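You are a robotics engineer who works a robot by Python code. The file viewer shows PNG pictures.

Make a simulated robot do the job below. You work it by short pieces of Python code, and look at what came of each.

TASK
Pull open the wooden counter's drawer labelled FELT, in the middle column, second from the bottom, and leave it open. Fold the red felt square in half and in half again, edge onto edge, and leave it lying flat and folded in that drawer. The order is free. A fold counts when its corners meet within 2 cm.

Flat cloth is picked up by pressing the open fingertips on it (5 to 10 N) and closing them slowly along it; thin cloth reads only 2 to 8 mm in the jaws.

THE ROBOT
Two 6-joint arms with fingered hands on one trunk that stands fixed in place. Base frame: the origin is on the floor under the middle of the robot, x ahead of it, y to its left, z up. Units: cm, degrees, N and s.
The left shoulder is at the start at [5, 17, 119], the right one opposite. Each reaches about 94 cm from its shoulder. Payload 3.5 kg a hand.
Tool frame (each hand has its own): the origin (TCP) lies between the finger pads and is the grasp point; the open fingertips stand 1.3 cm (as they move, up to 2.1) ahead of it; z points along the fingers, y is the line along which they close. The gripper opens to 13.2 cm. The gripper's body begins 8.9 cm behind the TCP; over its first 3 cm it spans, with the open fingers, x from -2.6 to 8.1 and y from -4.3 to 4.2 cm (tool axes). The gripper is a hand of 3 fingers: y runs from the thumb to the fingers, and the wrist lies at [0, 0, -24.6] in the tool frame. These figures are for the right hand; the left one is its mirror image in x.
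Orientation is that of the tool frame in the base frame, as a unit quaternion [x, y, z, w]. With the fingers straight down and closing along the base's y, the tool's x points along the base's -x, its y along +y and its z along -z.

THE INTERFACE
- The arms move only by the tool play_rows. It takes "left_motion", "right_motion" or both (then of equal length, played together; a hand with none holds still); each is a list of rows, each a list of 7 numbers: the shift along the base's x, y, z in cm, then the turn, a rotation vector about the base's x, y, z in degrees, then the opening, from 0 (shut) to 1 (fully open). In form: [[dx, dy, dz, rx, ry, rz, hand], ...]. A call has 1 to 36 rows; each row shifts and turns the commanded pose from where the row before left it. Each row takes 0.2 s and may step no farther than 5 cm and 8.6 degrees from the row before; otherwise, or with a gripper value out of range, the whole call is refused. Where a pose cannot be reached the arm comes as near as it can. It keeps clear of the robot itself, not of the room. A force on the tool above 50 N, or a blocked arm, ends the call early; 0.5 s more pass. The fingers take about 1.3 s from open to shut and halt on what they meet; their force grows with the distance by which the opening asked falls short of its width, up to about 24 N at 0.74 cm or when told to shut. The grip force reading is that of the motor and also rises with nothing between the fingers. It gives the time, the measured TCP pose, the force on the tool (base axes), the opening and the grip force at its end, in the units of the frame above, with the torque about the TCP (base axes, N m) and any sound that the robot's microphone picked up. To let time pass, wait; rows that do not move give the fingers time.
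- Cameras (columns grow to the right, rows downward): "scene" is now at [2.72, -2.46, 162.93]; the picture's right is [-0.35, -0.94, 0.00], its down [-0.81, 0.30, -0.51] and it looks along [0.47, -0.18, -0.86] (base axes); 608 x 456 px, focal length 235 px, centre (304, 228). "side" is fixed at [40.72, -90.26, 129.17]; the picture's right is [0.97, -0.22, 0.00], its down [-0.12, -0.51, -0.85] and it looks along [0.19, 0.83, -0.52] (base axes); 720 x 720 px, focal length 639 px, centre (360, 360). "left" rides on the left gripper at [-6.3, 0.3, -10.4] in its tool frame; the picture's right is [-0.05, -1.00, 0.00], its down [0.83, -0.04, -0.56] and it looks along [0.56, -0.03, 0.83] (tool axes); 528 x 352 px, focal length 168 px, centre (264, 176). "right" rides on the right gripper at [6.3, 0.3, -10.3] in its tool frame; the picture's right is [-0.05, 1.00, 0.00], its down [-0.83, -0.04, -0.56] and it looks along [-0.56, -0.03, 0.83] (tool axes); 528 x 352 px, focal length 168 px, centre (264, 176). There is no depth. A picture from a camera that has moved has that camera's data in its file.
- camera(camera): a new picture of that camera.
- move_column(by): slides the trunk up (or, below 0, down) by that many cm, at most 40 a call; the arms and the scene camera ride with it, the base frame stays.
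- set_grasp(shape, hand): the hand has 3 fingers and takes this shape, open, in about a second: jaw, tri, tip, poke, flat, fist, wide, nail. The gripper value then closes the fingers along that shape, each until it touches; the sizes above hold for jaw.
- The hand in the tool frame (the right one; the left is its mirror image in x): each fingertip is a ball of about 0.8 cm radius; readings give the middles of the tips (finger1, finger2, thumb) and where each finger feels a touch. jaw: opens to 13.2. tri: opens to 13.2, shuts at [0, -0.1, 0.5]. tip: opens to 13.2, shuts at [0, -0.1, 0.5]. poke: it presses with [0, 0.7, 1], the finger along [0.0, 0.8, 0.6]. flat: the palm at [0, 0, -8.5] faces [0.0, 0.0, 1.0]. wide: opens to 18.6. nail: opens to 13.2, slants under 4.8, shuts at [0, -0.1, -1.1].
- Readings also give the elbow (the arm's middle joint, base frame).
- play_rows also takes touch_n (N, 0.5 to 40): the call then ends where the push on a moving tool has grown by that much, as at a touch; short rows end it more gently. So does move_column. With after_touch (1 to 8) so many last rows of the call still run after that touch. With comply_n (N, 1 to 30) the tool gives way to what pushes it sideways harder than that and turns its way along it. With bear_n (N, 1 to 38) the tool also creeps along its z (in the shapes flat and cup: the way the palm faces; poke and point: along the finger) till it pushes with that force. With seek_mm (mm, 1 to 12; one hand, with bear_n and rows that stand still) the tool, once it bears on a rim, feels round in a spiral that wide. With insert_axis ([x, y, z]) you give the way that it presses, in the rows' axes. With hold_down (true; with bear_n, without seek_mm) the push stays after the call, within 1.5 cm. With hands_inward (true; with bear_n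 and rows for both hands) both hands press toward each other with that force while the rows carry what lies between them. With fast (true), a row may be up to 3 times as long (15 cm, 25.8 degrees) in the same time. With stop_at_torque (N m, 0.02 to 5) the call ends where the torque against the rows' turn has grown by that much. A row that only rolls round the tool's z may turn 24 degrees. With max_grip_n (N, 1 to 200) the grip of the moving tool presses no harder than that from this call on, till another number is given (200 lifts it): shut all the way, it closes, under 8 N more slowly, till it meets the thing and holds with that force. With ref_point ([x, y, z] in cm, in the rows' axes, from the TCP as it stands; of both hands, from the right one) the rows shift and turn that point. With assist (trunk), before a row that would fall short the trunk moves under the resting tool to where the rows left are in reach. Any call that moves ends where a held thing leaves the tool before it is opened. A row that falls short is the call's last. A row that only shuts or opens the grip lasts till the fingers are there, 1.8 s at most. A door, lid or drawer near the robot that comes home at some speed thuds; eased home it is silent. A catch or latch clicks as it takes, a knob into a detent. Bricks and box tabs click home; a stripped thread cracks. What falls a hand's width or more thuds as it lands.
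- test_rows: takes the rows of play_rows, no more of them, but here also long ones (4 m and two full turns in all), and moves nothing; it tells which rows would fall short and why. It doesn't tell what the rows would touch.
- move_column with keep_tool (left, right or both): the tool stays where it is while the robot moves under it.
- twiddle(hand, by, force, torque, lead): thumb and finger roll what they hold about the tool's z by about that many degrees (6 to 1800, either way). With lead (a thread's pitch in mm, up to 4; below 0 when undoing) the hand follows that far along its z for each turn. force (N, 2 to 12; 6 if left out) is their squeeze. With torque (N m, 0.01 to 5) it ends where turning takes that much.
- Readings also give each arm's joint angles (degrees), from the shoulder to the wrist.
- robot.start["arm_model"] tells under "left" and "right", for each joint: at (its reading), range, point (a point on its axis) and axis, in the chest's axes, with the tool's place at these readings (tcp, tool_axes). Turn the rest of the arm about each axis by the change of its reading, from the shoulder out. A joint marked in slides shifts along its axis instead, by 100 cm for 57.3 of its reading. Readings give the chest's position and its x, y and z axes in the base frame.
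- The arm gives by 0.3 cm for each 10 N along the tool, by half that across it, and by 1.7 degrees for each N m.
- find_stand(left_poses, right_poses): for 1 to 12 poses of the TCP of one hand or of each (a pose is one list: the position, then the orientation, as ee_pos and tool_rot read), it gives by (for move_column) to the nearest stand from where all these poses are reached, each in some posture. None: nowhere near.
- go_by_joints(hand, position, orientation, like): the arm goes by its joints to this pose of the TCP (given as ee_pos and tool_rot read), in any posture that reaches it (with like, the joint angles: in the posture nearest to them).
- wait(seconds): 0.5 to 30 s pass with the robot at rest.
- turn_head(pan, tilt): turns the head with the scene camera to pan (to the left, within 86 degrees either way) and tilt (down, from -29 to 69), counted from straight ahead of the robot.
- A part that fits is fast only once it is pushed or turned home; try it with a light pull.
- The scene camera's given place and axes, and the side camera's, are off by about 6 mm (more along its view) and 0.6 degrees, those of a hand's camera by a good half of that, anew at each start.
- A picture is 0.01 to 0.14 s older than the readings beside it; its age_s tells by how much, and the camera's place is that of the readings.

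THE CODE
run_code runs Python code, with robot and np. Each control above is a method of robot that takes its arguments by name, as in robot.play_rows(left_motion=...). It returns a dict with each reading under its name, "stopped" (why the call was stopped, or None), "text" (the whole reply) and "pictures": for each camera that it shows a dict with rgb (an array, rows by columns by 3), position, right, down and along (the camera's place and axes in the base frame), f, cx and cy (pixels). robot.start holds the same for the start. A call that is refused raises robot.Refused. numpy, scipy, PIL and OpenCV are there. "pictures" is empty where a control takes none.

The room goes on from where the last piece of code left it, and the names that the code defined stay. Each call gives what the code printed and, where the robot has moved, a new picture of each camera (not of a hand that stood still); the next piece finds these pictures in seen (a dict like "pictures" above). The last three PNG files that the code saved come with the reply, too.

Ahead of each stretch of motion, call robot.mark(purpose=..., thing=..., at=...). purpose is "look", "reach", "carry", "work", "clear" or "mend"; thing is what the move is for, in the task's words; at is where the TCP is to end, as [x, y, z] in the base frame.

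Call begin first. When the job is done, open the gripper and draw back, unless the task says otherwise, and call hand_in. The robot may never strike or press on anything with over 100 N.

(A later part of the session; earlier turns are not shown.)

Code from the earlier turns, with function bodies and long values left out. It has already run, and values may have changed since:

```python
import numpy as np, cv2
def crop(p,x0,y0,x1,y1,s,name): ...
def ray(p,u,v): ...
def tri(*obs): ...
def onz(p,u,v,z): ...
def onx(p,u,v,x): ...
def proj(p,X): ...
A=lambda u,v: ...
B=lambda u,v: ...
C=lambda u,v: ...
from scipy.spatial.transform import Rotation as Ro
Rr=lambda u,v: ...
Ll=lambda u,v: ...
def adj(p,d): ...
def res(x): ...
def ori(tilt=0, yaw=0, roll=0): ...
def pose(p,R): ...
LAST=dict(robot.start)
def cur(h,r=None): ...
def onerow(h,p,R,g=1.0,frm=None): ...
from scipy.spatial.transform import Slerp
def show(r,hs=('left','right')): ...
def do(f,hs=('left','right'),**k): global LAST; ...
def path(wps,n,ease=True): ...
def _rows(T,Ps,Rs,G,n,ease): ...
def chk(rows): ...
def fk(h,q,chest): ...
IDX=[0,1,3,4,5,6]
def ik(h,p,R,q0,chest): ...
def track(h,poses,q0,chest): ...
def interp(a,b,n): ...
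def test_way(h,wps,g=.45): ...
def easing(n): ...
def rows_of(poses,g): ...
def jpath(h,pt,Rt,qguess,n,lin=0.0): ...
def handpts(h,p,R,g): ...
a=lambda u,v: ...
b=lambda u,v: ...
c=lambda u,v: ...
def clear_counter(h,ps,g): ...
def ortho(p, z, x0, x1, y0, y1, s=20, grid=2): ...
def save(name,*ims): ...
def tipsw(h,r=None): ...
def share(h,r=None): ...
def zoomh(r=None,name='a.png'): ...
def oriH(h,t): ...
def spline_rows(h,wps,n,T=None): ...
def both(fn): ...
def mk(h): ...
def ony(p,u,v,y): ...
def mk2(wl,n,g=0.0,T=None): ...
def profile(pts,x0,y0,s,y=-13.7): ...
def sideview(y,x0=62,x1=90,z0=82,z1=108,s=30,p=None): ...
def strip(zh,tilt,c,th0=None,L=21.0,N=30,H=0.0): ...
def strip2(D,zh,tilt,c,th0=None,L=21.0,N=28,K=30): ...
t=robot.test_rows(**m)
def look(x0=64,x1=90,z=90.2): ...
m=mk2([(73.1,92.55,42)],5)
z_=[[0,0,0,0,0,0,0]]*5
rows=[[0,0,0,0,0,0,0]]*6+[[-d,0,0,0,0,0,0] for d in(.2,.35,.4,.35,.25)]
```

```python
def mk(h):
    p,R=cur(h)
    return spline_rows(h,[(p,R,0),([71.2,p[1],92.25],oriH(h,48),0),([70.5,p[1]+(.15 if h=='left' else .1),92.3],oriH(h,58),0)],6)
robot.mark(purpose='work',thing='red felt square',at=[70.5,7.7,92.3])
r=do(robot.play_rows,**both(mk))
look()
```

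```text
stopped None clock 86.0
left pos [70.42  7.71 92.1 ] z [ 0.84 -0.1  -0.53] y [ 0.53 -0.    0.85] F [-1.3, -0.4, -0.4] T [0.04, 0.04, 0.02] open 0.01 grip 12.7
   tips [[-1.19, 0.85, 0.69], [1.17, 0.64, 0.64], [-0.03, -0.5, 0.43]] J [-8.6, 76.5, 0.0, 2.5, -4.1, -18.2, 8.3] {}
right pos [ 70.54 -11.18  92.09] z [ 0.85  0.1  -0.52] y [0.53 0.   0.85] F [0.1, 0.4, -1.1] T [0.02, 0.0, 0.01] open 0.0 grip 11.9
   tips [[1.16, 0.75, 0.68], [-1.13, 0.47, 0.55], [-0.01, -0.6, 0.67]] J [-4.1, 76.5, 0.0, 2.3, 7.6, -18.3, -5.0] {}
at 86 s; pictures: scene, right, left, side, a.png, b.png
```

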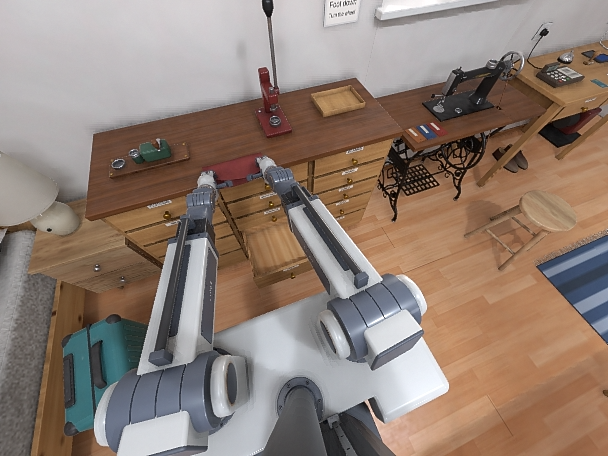

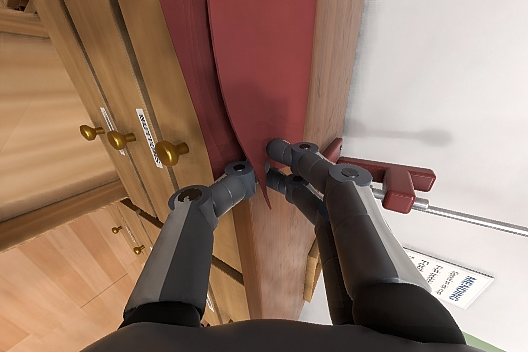

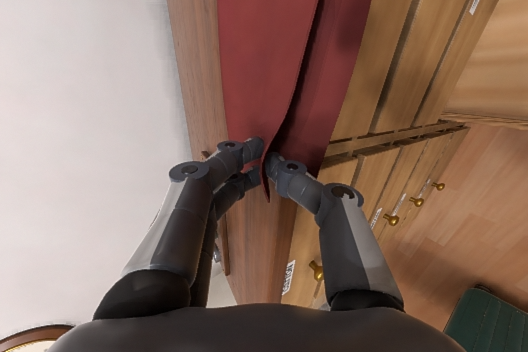

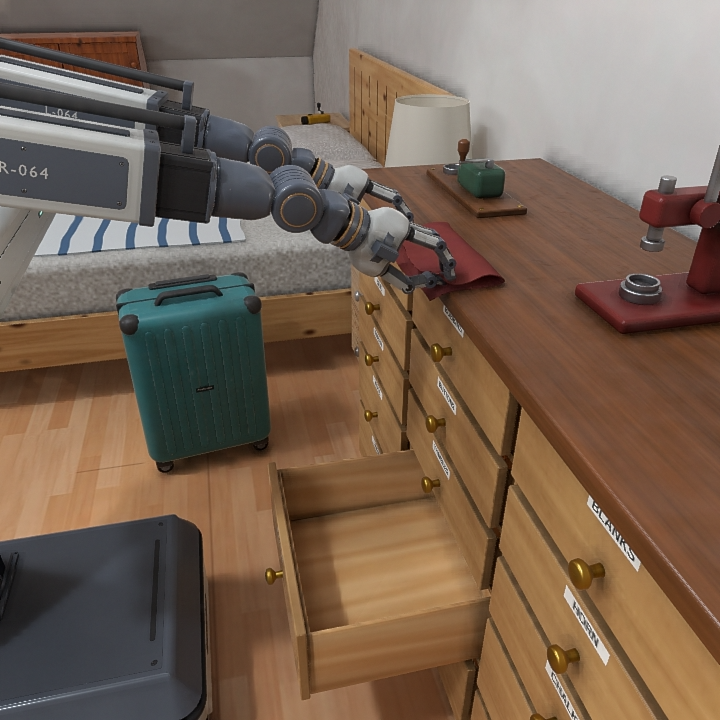

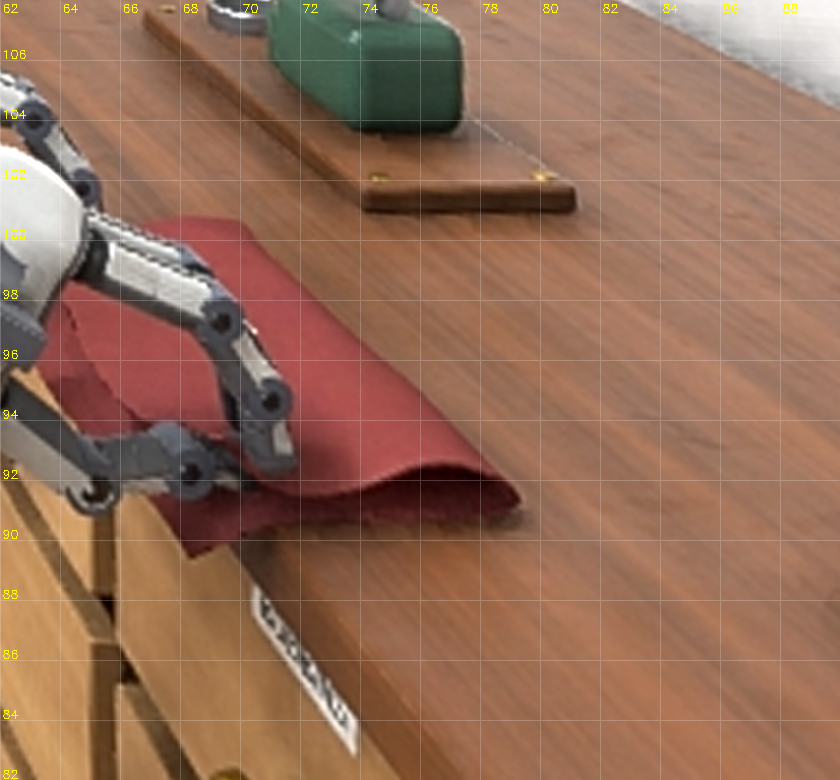

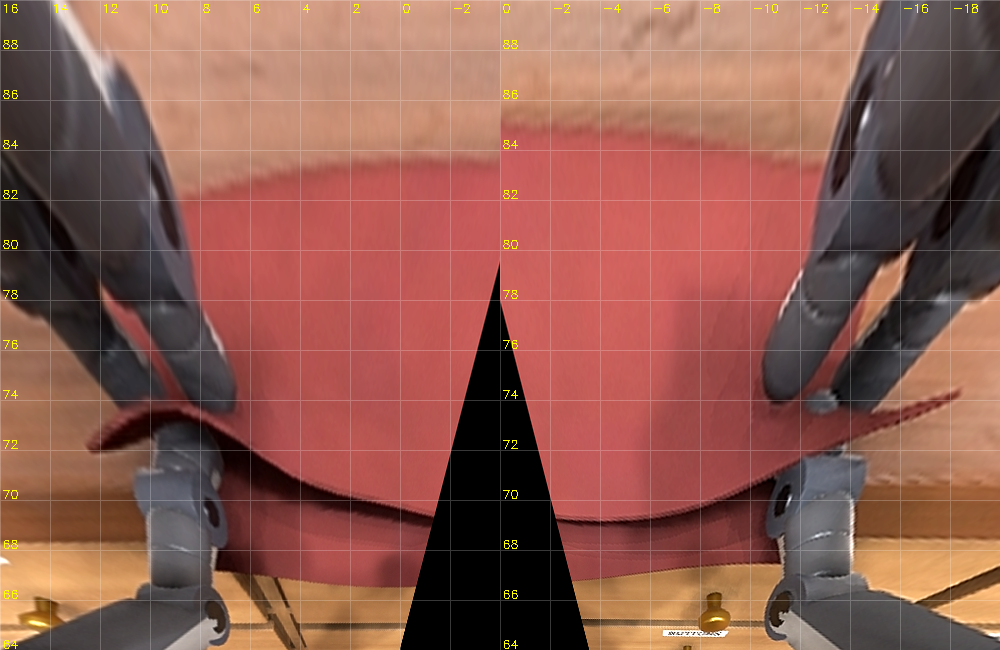

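```python
robot.mark(purpose='clear',thing='red felt square',at=[65.8,7.7,93.2])
rows=[[.3,0,.5,0,0,0,.07],[.25,0,.45,0,0,0,.14],[.2,0,.35,0,0,0,.2],[0,0,0,0,0,0,.2]]+[[-d,0,-.05*d,0,0,0,.2] for d in(.6,1.1,1.3,1.3,1.0)]
t=robot.test_rows(left_motion=rows,right_motion=rows);print(t['text'])
r=do(robot.play_rows,left_motion=rows,right_motion=rows)
look()
crop(robot.camera(camera='side')['pictures']['side'],360,190,540,320,7,'c.png')
```

```text
left hand would fall short: row 9 (row 9: joint 3 at its end (1 is at the shoulder); short by 0.8 cm and 0.0 degrees; the last pose is in reach with the trunk moved by 5.0 cm; with assist the robot looks for a place from which the rows are in reach)
right hand would fall short: row 9 (row 9: joint 3 at its end (1 is at the shoulder); short by 1.2 cm and 0.0 degrees; the last pose is in reach with the trunk moved by 5.0 cm; with assist the robot looks for a place from which the rows are in reach)
left fingertips at the last pose, as now bent (base frame): [[66.8, 6.5, 93.6], [66.8, 8.9, 93.3], [65.9, 7.7, 92.6]]
right fingertips at the last pose, as now bent (base frame): [[66.8, -9.8, 93.5], [66.8, -12.2, 93.1], [66.1, -11.0, 92.3]]
stopped None clock 88.4
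left pos [66.61  7.74 93.18] z [ 0.84 -0.1  -0.53] y [ 0.53 -0.    0.85] F [0.9, 0.0, -0.1] T [0.02, 0.0, 0.01] open 2.84 grip 0.0
   tips [[-1.24, 2.1, 0.47], [1.14, 2.07, 0.51], [0.03, -2.26, 0.43]] J [-9.3, 76.6, 0.0, 0.2, -6.1, -18.3, 10.5] {}
right pos [ 66.97 -11.19  93.09] z [ 0.85  0.1  -0.52] y [0.53 0.   0.85] F [0.8, 0.4, 0.3] T [0.0, 0.03, 0.0] open 2.83 grip 0.0
   tips [[1.19, 2.17, 0.48], [-1.21, 2.1, 0.55], [0.0, -2.2, 0.36]] J [-4.6, 76.7, 0.0, 0.2, 6.4, -18.5, -3.7] {}
at 88 s; pictures: scene, right, left, side, a.png, b.png, c.png
```

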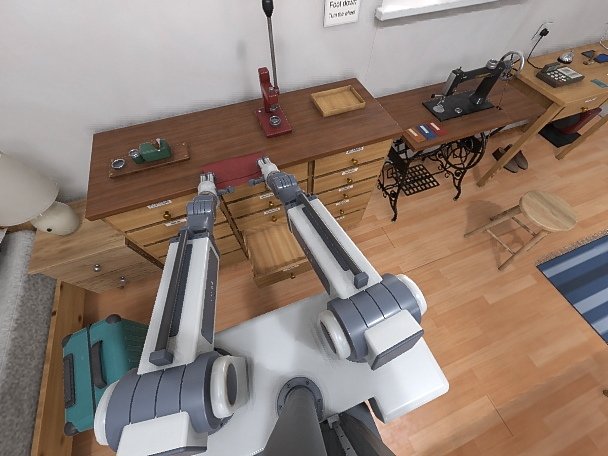

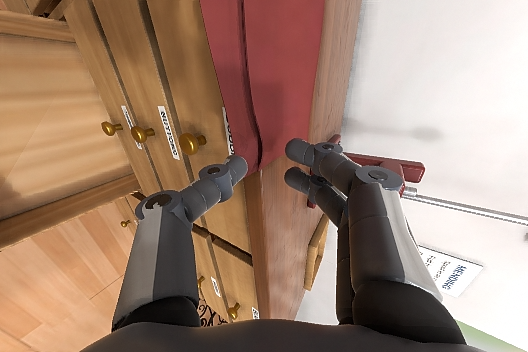

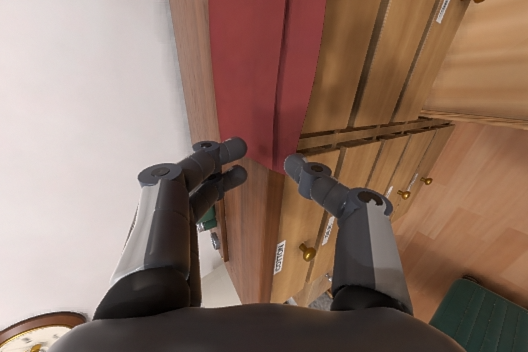

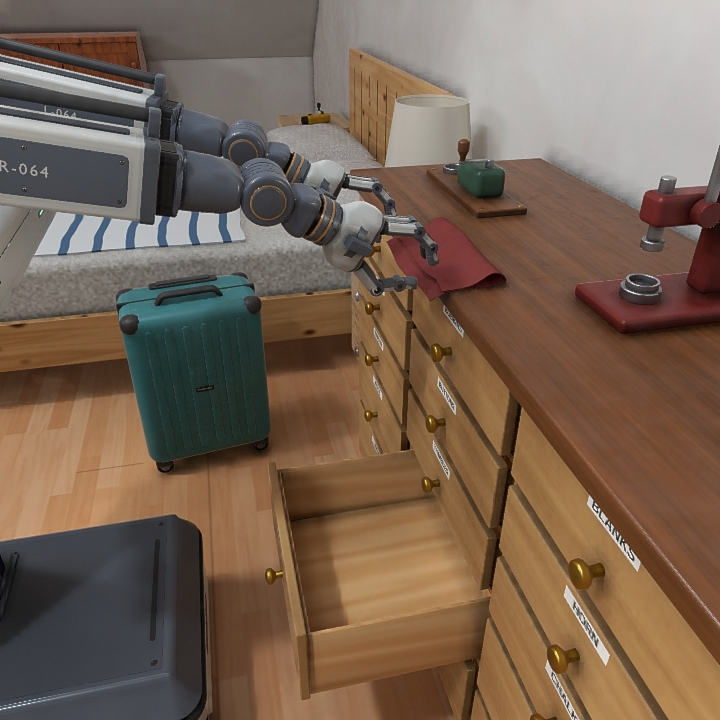

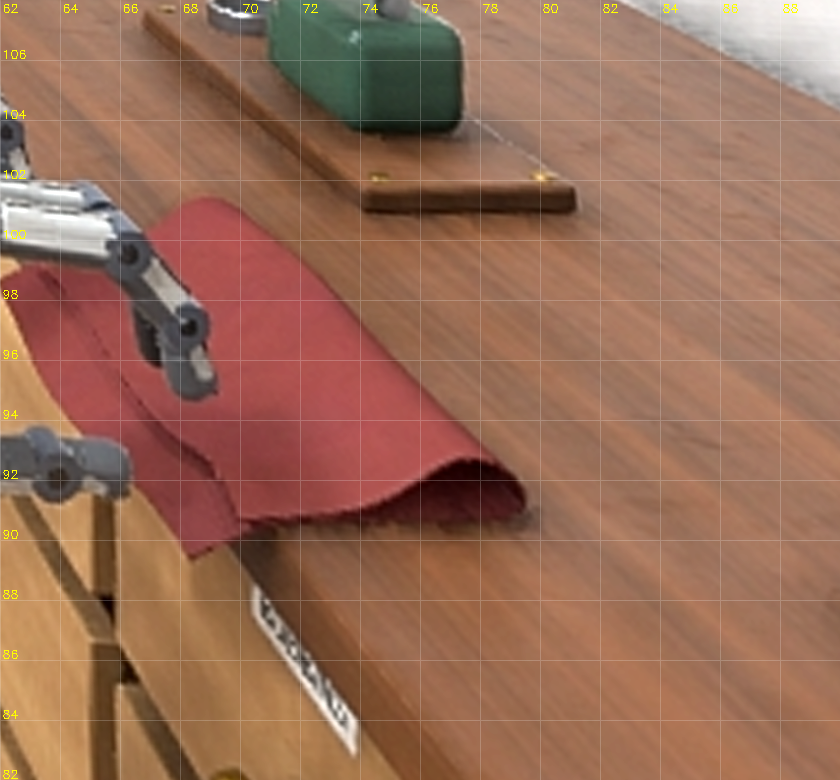

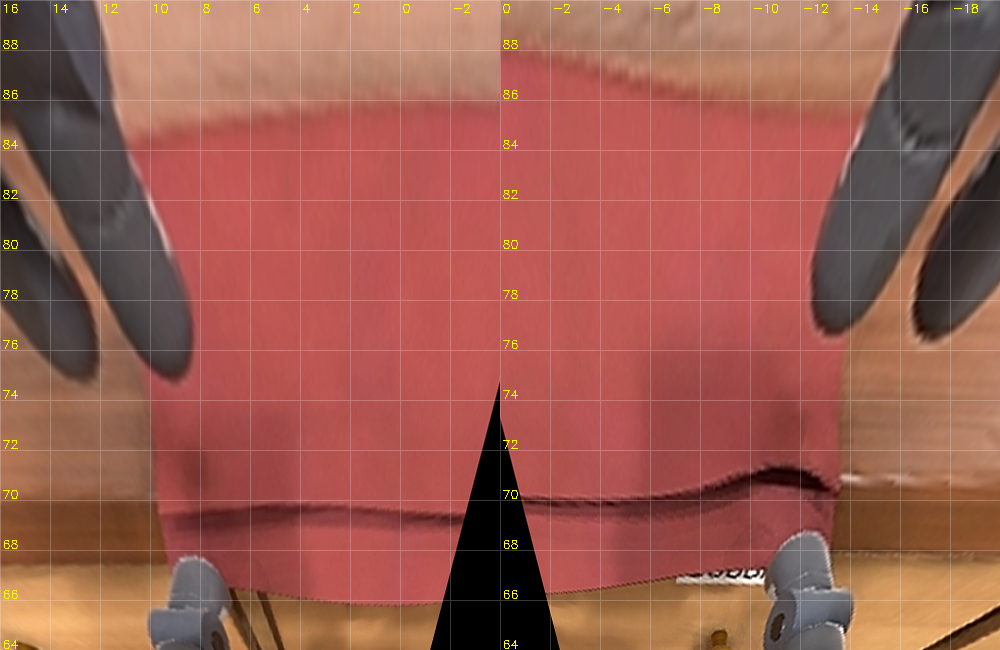

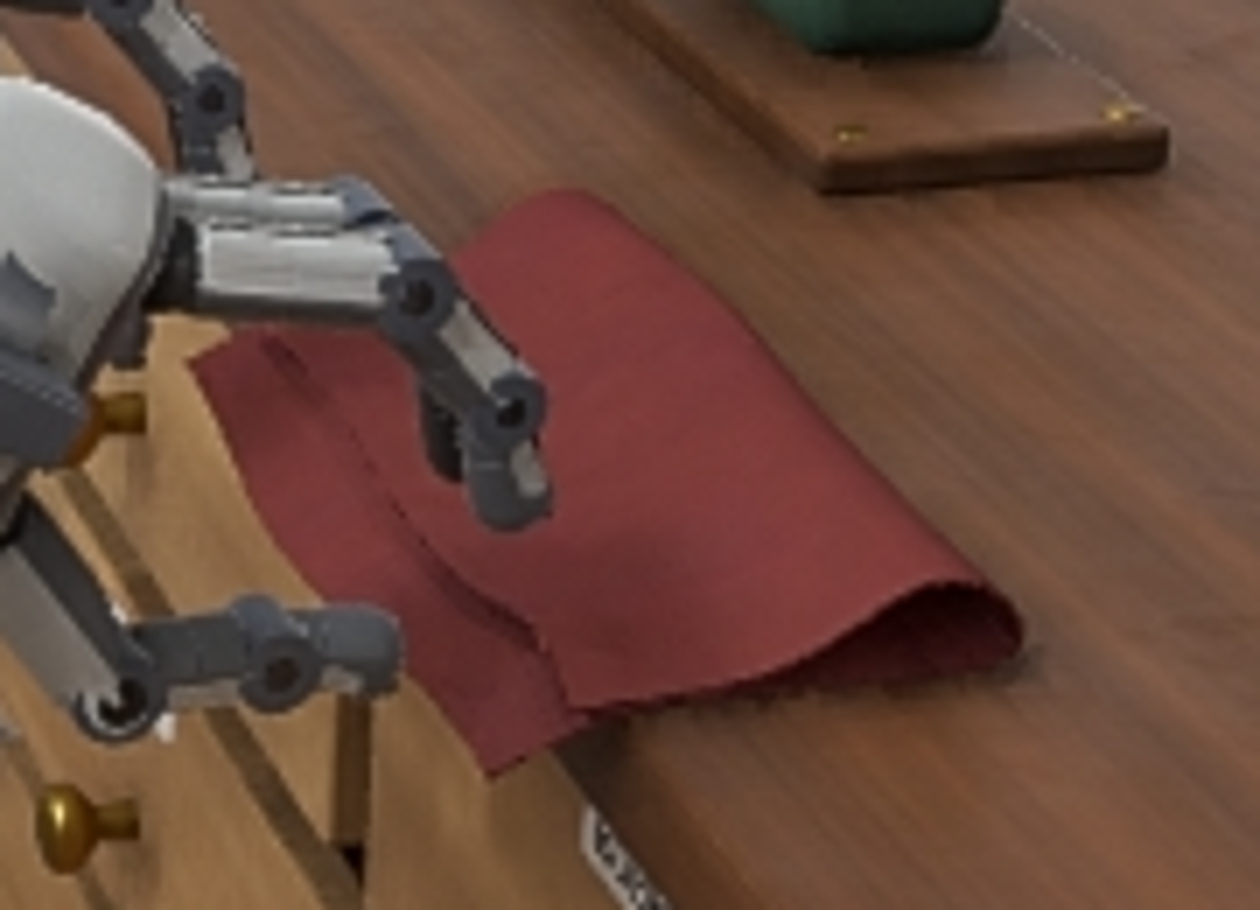

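```python
ZB={'left':92.8,'right':93.05};YB={'left':6.8,'right':-10.5}
def mk(h):
    p,R=cur(h);y=YB[h]
    return spline_rows(h,[(p,R,.2),([70.5,y,96.2],oriH(h,46),.1),([76.5,y,96.6],oriH(h,32),.04),([79.0,y,95.0],oriH(h,28),.04),([78.6,y,ZB[h]+.2],oriH(h,28),.04),([77.6,y,ZB[h]],oriH(h,28),.04),([76.5,y,ZB[h]],oriH(h,28),.04)],20,T=[0,2.2,4.4,5.8,7.3,8.5,9.7])
m=both(mk);t=robot.test_rows(**m);print(t['text'])
if 'every row is in reach' in t['text']:
    robot.mark(purpose='mend',thing='red felt square',at=[76.5,6.8,92.8])
    r=do(robot.play_rows,**m);print(tipsw('left'),tipsw('right'))
    look()
    crop(robot.camera(camera='side')['pictures']['side'],360,190,540,320,7,'c.png')
```

```text
every row is in reach
left fingertips at the last pose, as now bent (base frame): [[78.5, 5.6, 93.5], [78.6, 8.0, 93.3], [74.6, 6.8, 91.4]]
right fingertips at the last pose, as now bent (base frame): [[78.6, -9.1, 93.7], [78.8, -11.5, 93.5], [74.8, -10.3, 91.7]]
stopped None clock 92.8
left pos [76.56  6.86 92.69] z [ 0.46 -0.11 -0.88] y [0.88 0.   0.47] F [0.0, 0.6, -0.9] T [-0.01, -0.02, 0.0] open 0.57 grip 0.0
   tips [[-1.17, 1.14, 0.54], [1.2, 1.12, 0.45], [0.04, -1.19, 0.36]] J [-7.1, 88.7, 0.0, 10.6, 3.2, -60.4, 4.8] {}
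right pos [ 76.5  -10.36  93.27] z [ 0.46  0.11 -0.88] y [ 0.89 -0.    0.46] F [-0.1, 0.7, 0.4] T [0.01, 0.0, -0.03] open 0.6 grip 0.0
   tips [[1.21, 1.12, 0.49], [-1.17, 1.0, 0.51], [0.03, -1.22, 0.35]] J [-3.9, 89.1, 0.0, 10.4, 4.9, -61.1, 1.1] {}
[[77.76  5.64 92.86]
 [77.82  8.01 92.7 ]
 [75.68  6.86 91.81]] [[ 77.66  -9.11  93.47]
 [ 77.68 -11.47  93.17]
 [ 75.58 -10.29  92.4 ]]
at 93 s; pictures: scene, right, left, side, a.png, b.png, c.png
```

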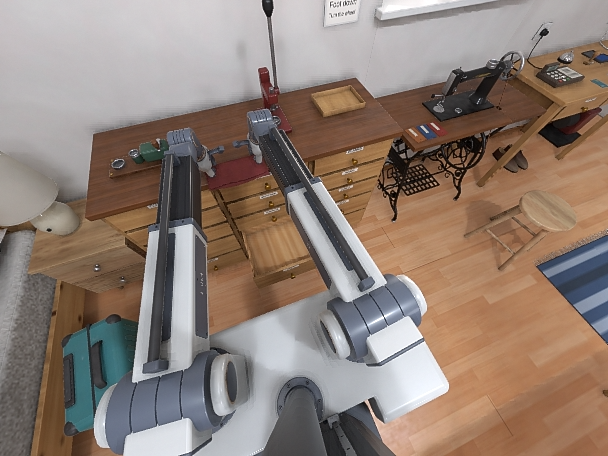

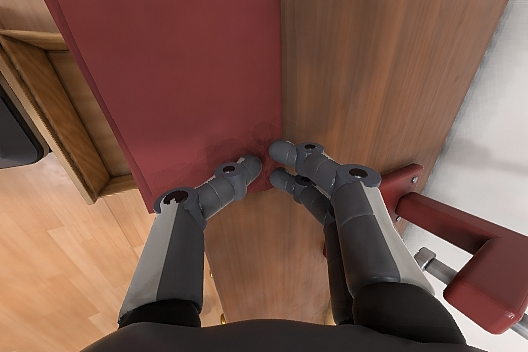

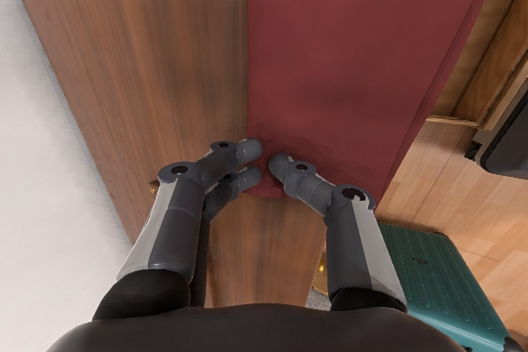

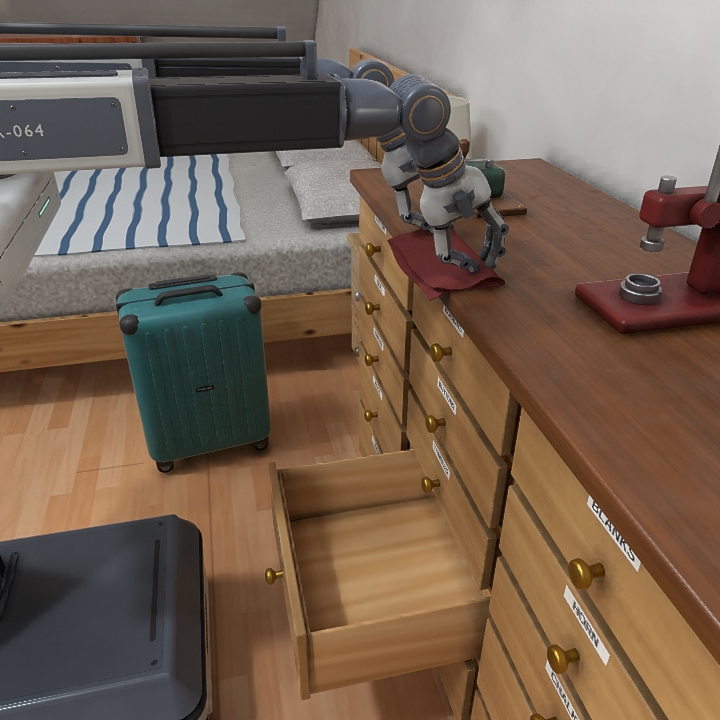

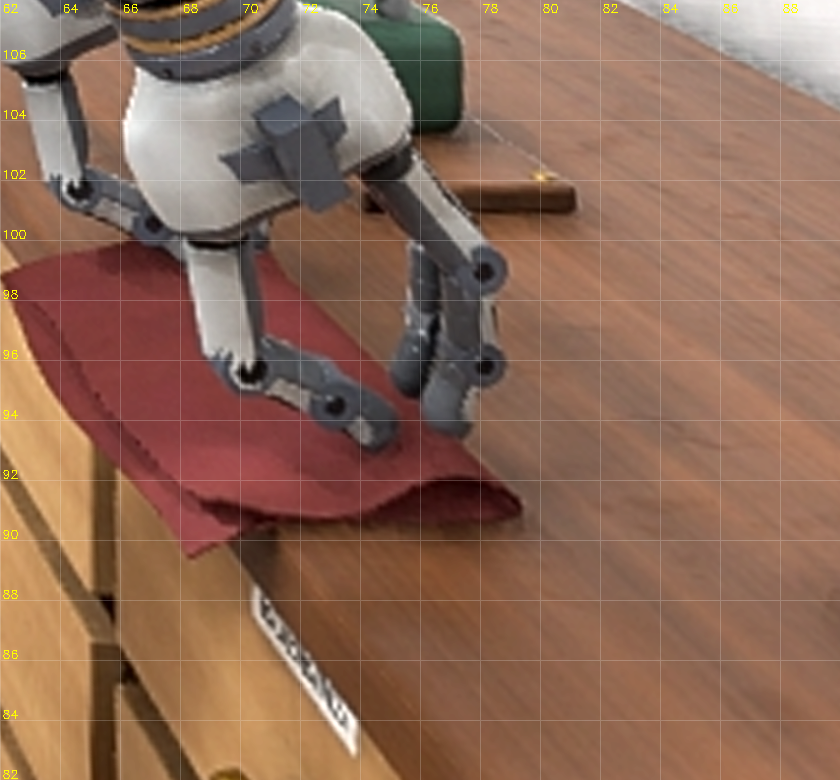

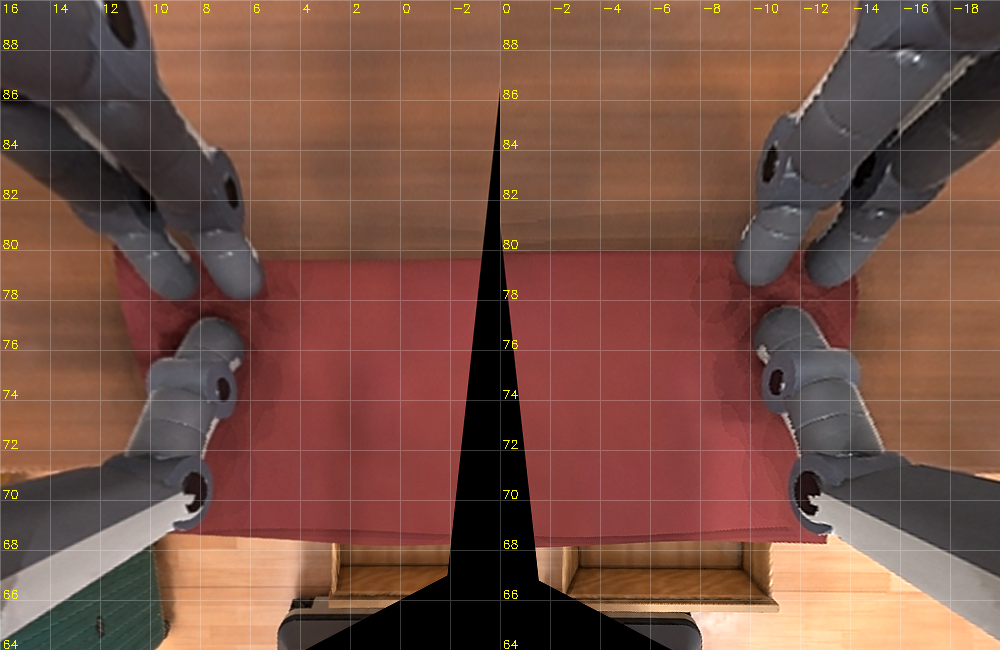

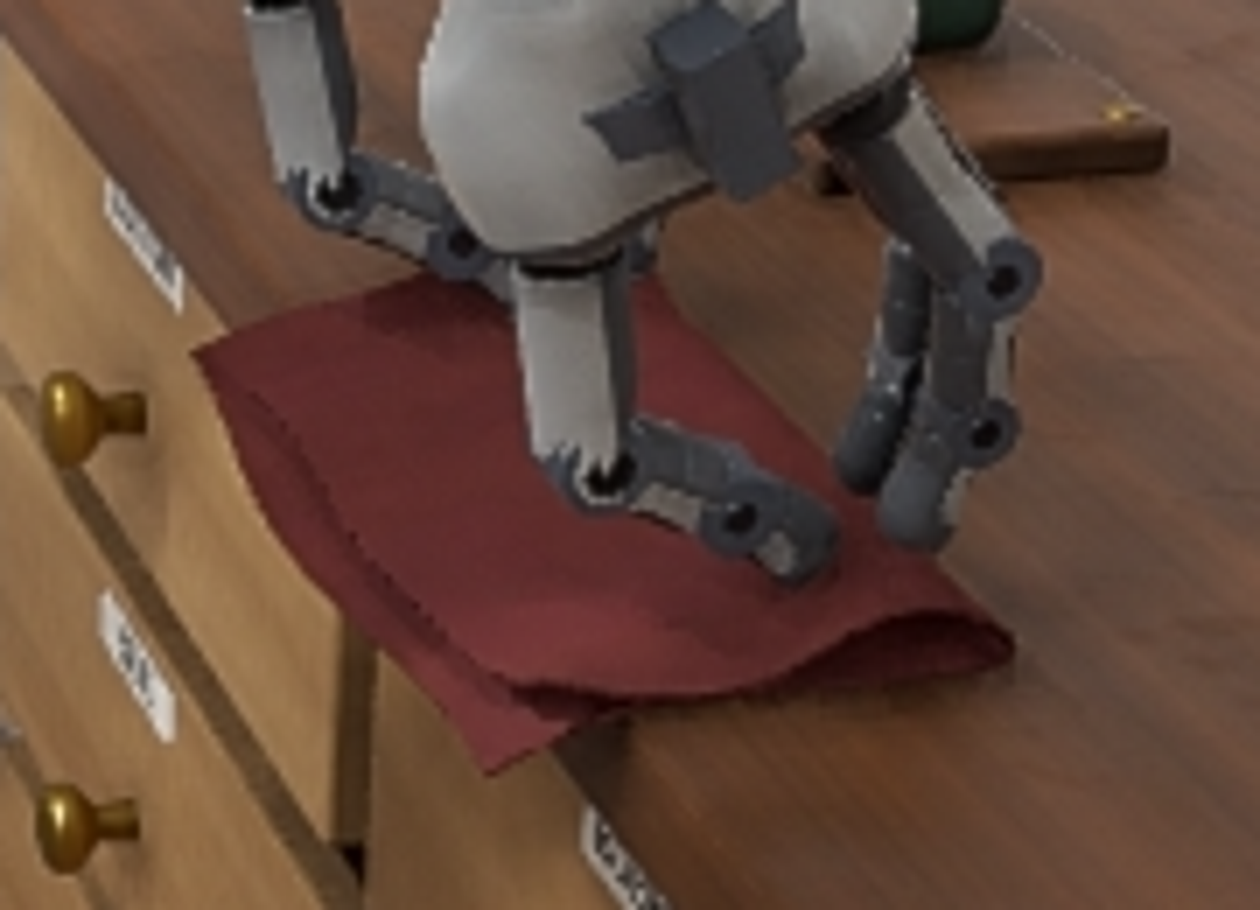

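```python
def oriL(lean,t,yaw=-90): return Ro.from_rotvec([0,-np.radians(t),0])*Ro.from_rotvec([np.radians(lean),0,0])*ori(0,yaw)
th=np.array(LAST['right_fingertips'][2]);p,R=cur('right');T0=tipsw('right')[2]
Rh=oriL(40,20);n=13;s=easing(n);S=Slerp([0,1],Ro.concatenate([R,Rh]))
ps=[]
for k in s:
    Rk_=S(min(k,1));tp=np.array([T0[0]-.1*k,T0[1]+(-4.6-T0[1])*k,T0[2]-.15*min(1,3*k)-.25*k**3]);ps.append((tp-Rk_.apply(th),Rk_))
rr=rows_of(ps,[.04]*(n+1));rl=[[0,0,-.17,0,0,0,.04]]*3+[[0,0,0,0,0,0,.04]]*(n-3)
print(ps[-1][0],ps[-1][0]+Rh.apply(np.array(LAST['right_fingertips'])))
t=robot.test_rows(left_motion=rl,right_motion=rr);print(t['text'])
if 'every row is in reach' in t['text']:
    robot.mark(purpose='work',thing='red felt square',at=ps[-1][0].tolist())
    r=do(robot.play_rows,left_motion=rl,right_motion=rr)
    r=do(robot.play_rows,right_motion=[[0,0,0,0,0,0,.04]]*8,bear_n=4,insert_axis=[0,0,-1],hold_down=True)
    print(tipsw('left'),tipsw('right'))
    look()
    crop(robot.camera(camera='side')['pictures']['side'],360,190,540,320,7,'c.png')
```

```text
[76.54 -4.85 92.65] [[77.46 -3.61 93.41]
 [77.87 -5.42 91.92]
 [75.48 -4.6  92.  ]]
every row is in reach
left fingertips at the last pose, as now bent (base frame): [[77.6, 5.6, 92.5], [77.7, 8.0, 92.3], [75.6, 6.8, 91.4]]
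right fingertips at the last pose, as now bent (base frame): [[77.4, -3.6, 93.2], [77.9, -5.5, 91.8], [75.6, -4.6, 91.8]]
stopped None clock 95.8
left pos [76.55  6.93 92.38] z [ 0.46 -0.11 -0.88] y [0.88 0.   0.47] F [0.4, 0.6, 0.8] T [0.01, 0.0, -0.02] open 0.57 grip 0.0
   tips [[-1.17, 1.14, 0.54], [1.2, 1.12, 0.45], [0.04, -1.19, 0.36]] J [-7.1, 88.3, 0.0, 10.6, 3.3, -60.0, 4.8] {}
right pos [76.55 -4.96 92.58] z [ 0.26  0.64 -0.72] y [0.94 0.   0.35] F [1.0, 0.6, 0.0] T [0.0, 0.01, 0.0] open 0.6 grip 0.0
   tips [[1.21, 1.12, 0.49], [-1.17, 1.0, 0.51], [0.03, -1.22, 0.35]] J [3.3, 85.1, 0.0, 13.3, 43.2, -73.4, -19.3] {}
stopped None clock 97.6
left pos [76.54  6.93 92.38] z [ 0.46 -0.11 -0.88] y [0.88 0.   0.47] F [0.1, -0.3, -0.2] T [0.03, -0.01, 0.0] open 0.57 grip 0.1
   tips [[-1.17, 1.14, 0.54], [1.2, 1.12, 0.45], [0.04, -1.19, 0.36]] J [-7.1, 88.2, 0.0, 10.6, 3.3, -60.0, 4.8] {}
right pos [76.53 -4.92 91.88] z [ 0.26  0.64 -0.72] y [0.94 0.   0.34] F [-1.0, 0.6, 4.3] T [0.04, 0.08, 0.0] open 0.6 grip 0.1
   tips [[1.21, 1.12, 0.49], [-1.17, 1.0, 0.51], [0.02, -1.14, 0.44]] J [3.3, 84.5, 0.0, 13.4, 43.4, -73.0, -19.7] {}
[[77.74  5.71 92.55]
 [77.8   8.08 92.39]
 [75.66  6.93 91.5 ]] [[77.44 -3.68 92.64]
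 [77.86 -5.48 91.15]
 [75.57 -4.62 91.18]]
at 98 s; pictures: scene, right, left, side, a.png, b.png, c.png
```

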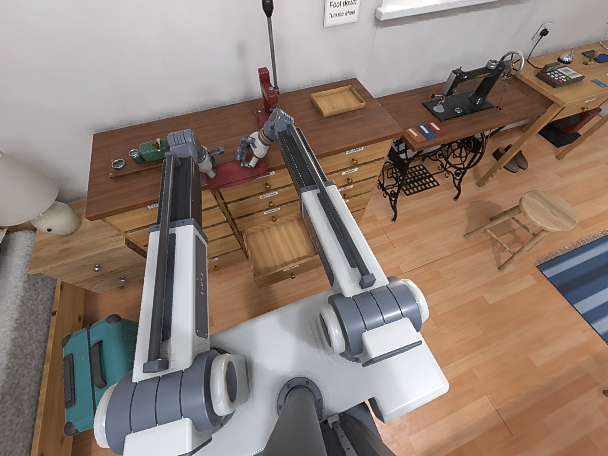

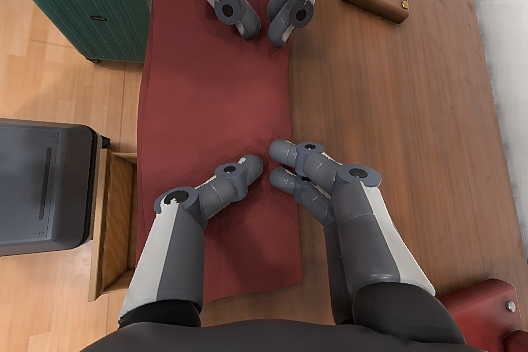

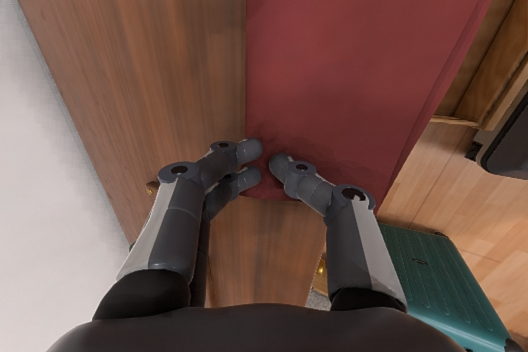

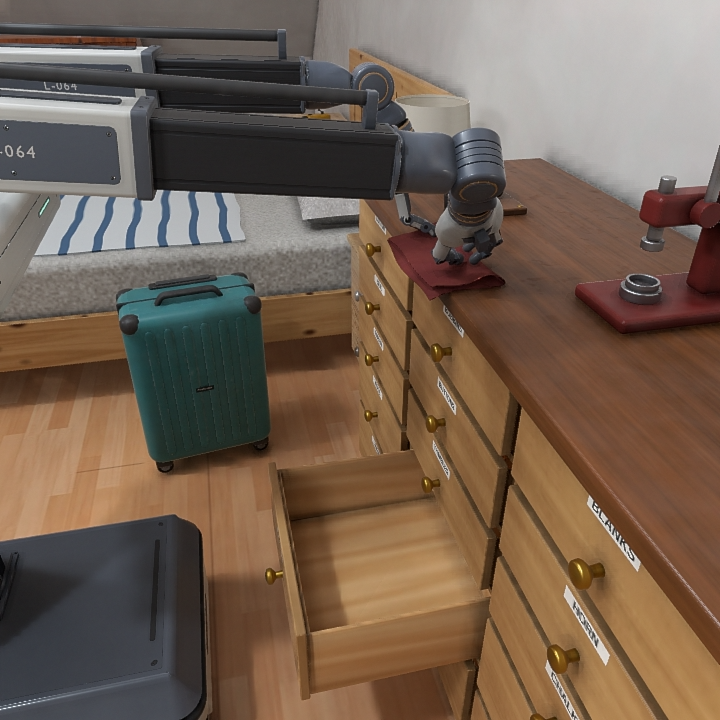

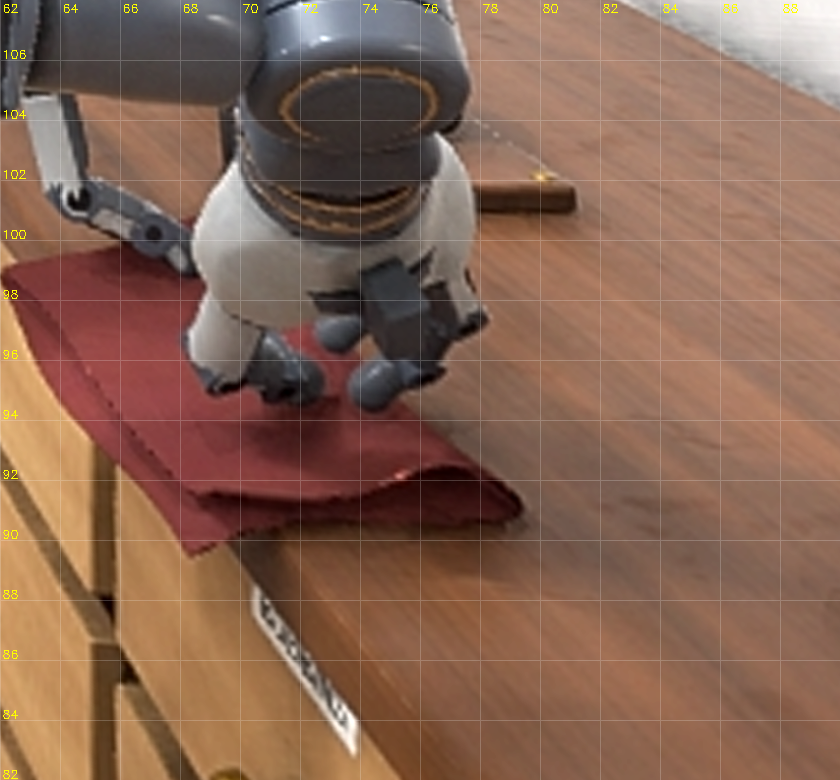

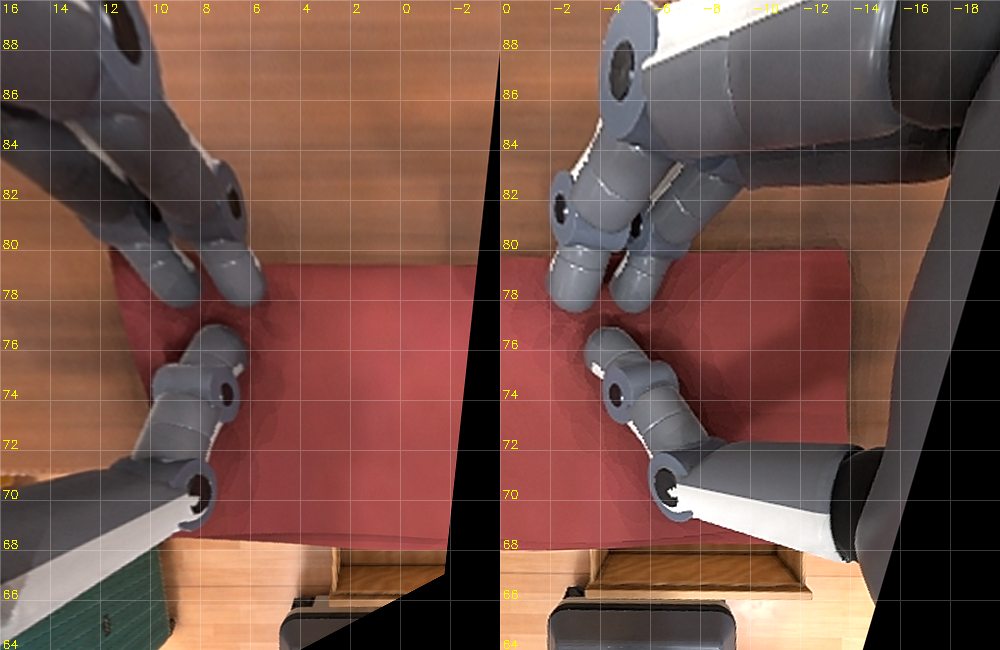

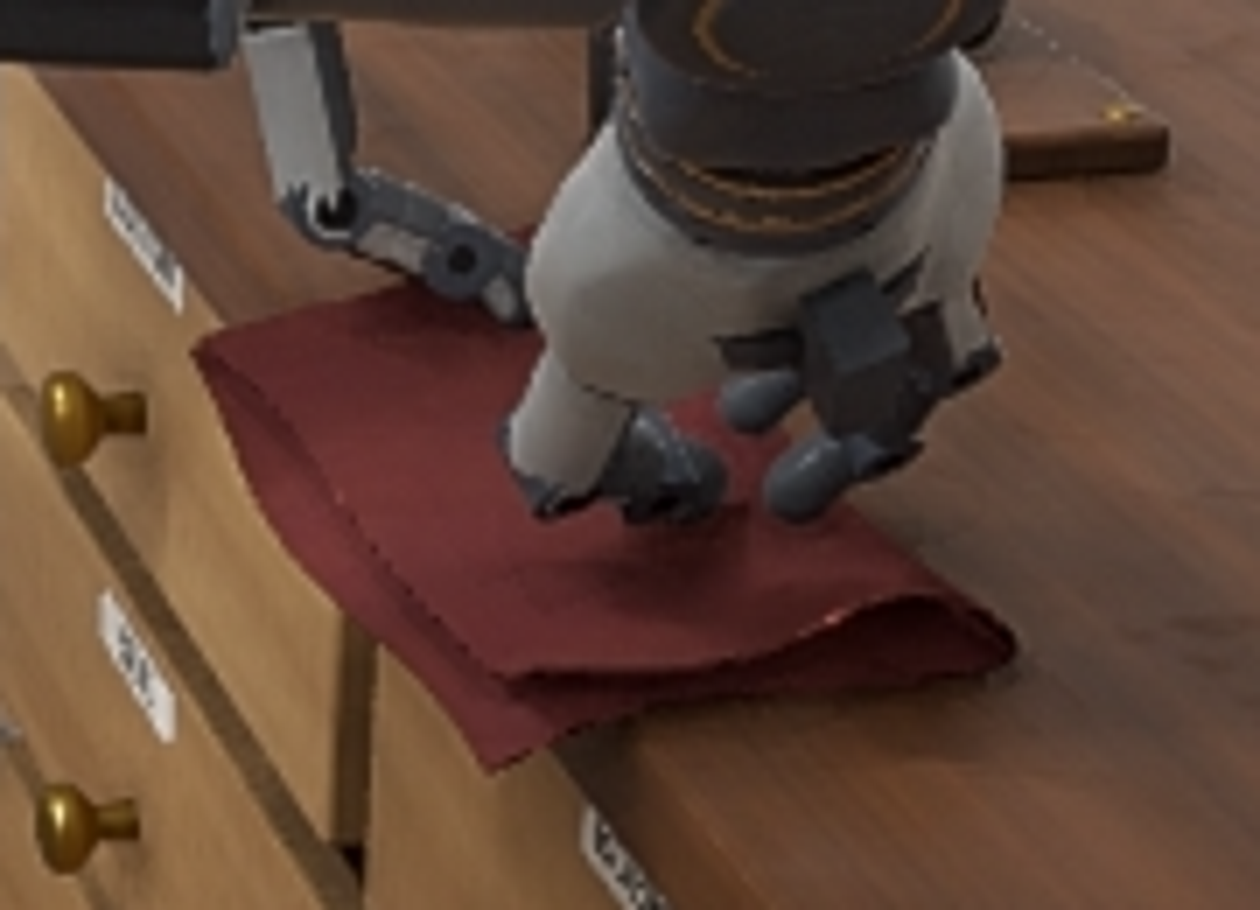

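```python
def oriP(phi,down=15):
    return Ro.from_rotvec([0,np.radians(down*np.cos(np.radians(phi))**2),0])*Ro.from_rotvec([np.radians(phi),0,0])*ori(90,-90)
p,R=cur('left');Yc=7.2
W=[(p,R,.04),([76,7.1,94.4],oriH('left',29),.1),([72,7.4,96],oriH('left',38),.32),([68,Yc,93.8],ori(52,-90),.5),([67.3,Yc,90.9],ori(68,-90),.5),([69.9,Yc,90.4],oriP(0),.5)]
rl=spline_rows('left',W,22,T=[0,1,3,6,10,12.5]);print(chk(rl))
def integ(h,rows,start=None):
    p,R=start or cur(h);o=[]
    for w in rows: p=p+np.array(w[:3]);R=Ro.from_rotvec(np.radians(w[3:6]))*R;o.append((p,R))
    return o
ps=integ('left',rl)
turn=[(30,6.6,93.2),(60,4.8,95.7),(90,1.7,97.9),(120,-2.3,98.5),(150,-6.3,96.7),(170,-9.3,94.6),(180,-11,93)]
ps2=[(np.array([70.1,y,z]),oriP(f)) for f,y,z in turn]
Q=track('left',ps+ps2,LAST['left_joint angles'],LAST['chest position']);print(Q[:,IDX].round(0))
print(robot.test_rows(left_motion=rl)['text'])
print(robot.test_rows(left_motion=rl+rows_of([ps[-1]]+ps2[:3],[0]*4))['text'])
```

```text
(np.float64(1.55), np.float64(3.14))
[[  -7.   88.   11.    3.  -60.    5.]
 [  -7.   89.   10.    3.  -60.    5.]
 [  -7.   90.   10.    3.  -59.    5.]
 [  -7.   90.    8.    2.  -56.    5.]
 [  -7.   90.    7.    2.  -53.    5.]
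 [  -8.   89.    6.    1.  -50.    5.]
 [  -9.   88.    5.   -2.  -46.    8.]
 [ -10.   86.    4.   -6.  -42.   11.]
 [ -11.   84.    3.  -10.  -38.   16.]
 [ -12.   82.    2.  -15.  -33.   21.]
 [ -13.   80.    2.  -21.  -30.   26.]
 [ -13.   78.    1.  -25.  -26.   30.]
 [ -13.   76.    1.  -31.  -22.   36.]
 [ -13.   74.    1.  -39.  -19.   44.]
 [ -14.   72.    1.  -51.  -16.   56.]
 [ -14.   70.    1.  -66.  -14.   71.]
 [ -14.   69.    1.  -84.  -13.   89.]
 [ -14.   68.    1.  -96.  -13.  102.]
 [ -14.   67.    1. -107.  -14.  112.]
 [ -14.   66.    2. -117.  -15.  121.]
 [ -13.   66.    2. -123.  -15.  127.]
 [ -13.   65.    3. -125.  -16.  129.]
 [ -14.   67.    2. -129.  -18.  103.]
 [ -17.   66.    2. -139.  -26.   83.]
 [ -21.   67.    3. -136.  -30.   50.]
 [ -25.   70.    3. -119.  -29.    5.]
 [ -30.   73.    4.  -98.  -29.  -45.]
 [ -32.   73.    5.  -90.  -31.  -70.]
 [ -34.   71.    6.  -91.  -33.  -79.]]
every row is in reach
left fingertips at the last pose, as now bent (base frame): [[70.6, 5.9, 91.3], [70.6, 8.3, 91.3], [69.9, 7.1, 89.1]]
every row is in reach
left fingertips at the last pose, as now bent (base frame): [[70.5, 0.5, 96.7], [70.5, 0.5, 99.1], [70.4, 2.8, 97.9]]
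at 98 s; pictures: scene, side
```

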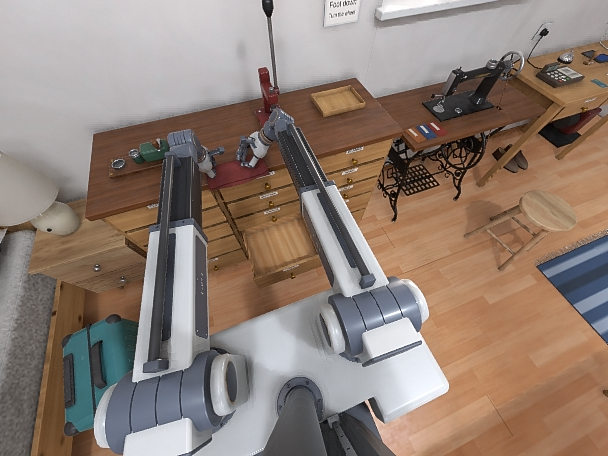

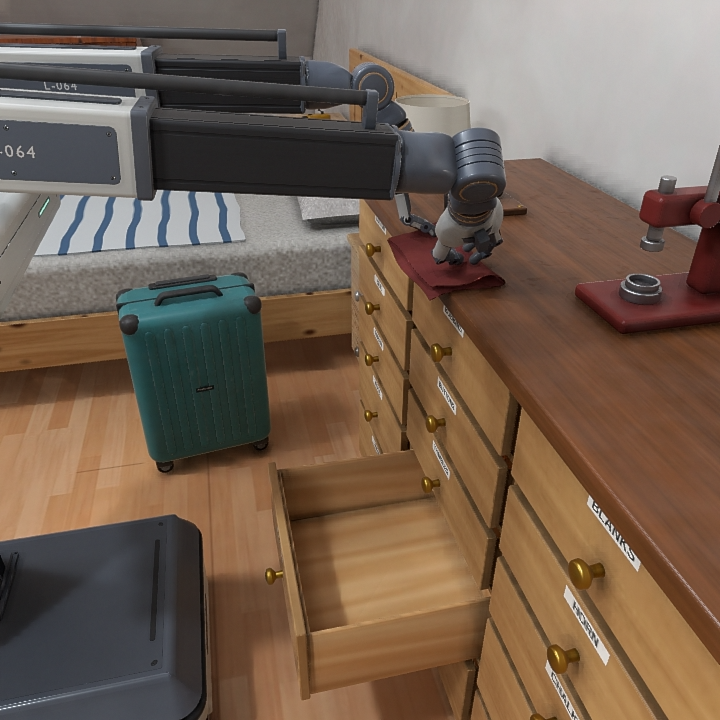

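```python
robot.mark(purpose='reach',thing='red felt square',at=[69.9,7.2,90.4])
r=do(robot.play_rows,left_motion=rl);print(tipsw('left'))
R6=robot.camera(camera='right')['pictures']['right']
crop(R6,100,0,330,300,4,'b.png')
crop(robot.camera(camera='side')['pictures']['side'],340,170,520,320,7,'c.png')
```

```text
stopped None clock 102.5
left pos [69.72  7.07 90.48] z [ 0.97 -0.   -0.25] y [ 0.25 -0.    0.97] F [-0.2, 0.3, -0.4] T [0.02, 0.02, -0.02] open 6.54 grip 0.1
   tips [[-1.27, 4.07, 0.58], [1.14, 4.09, 0.48], [-0.01, -4.24, 0.39]] J [-13.5, 65.5, 0.0, 2.4, -125.0, -15.9, 129.4] {}
right pos [76.46 -4.94 91.99] z [ 0.26  0.64 -0.72] y [0.94 0.   0.34] F [0.4, -0.7, 4.1] T [0.01, 0.04, 0.0] open 0.51 grip 0.1
   tips [[1.21, 1.12, 0.49], [-1.17, 1.0, 0.51], [0.02, -1.33, 0.32]] J [3.3, 84.6, 0.0, 13.4, 43.4, -73.0, -19.7] {}
[[71.32  5.79 94.26]
 [71.23  8.2  94.32]
 [69.02  7.07 86.28]]
at 103 s; pictures: scene, left, side, b.png, c.png
```

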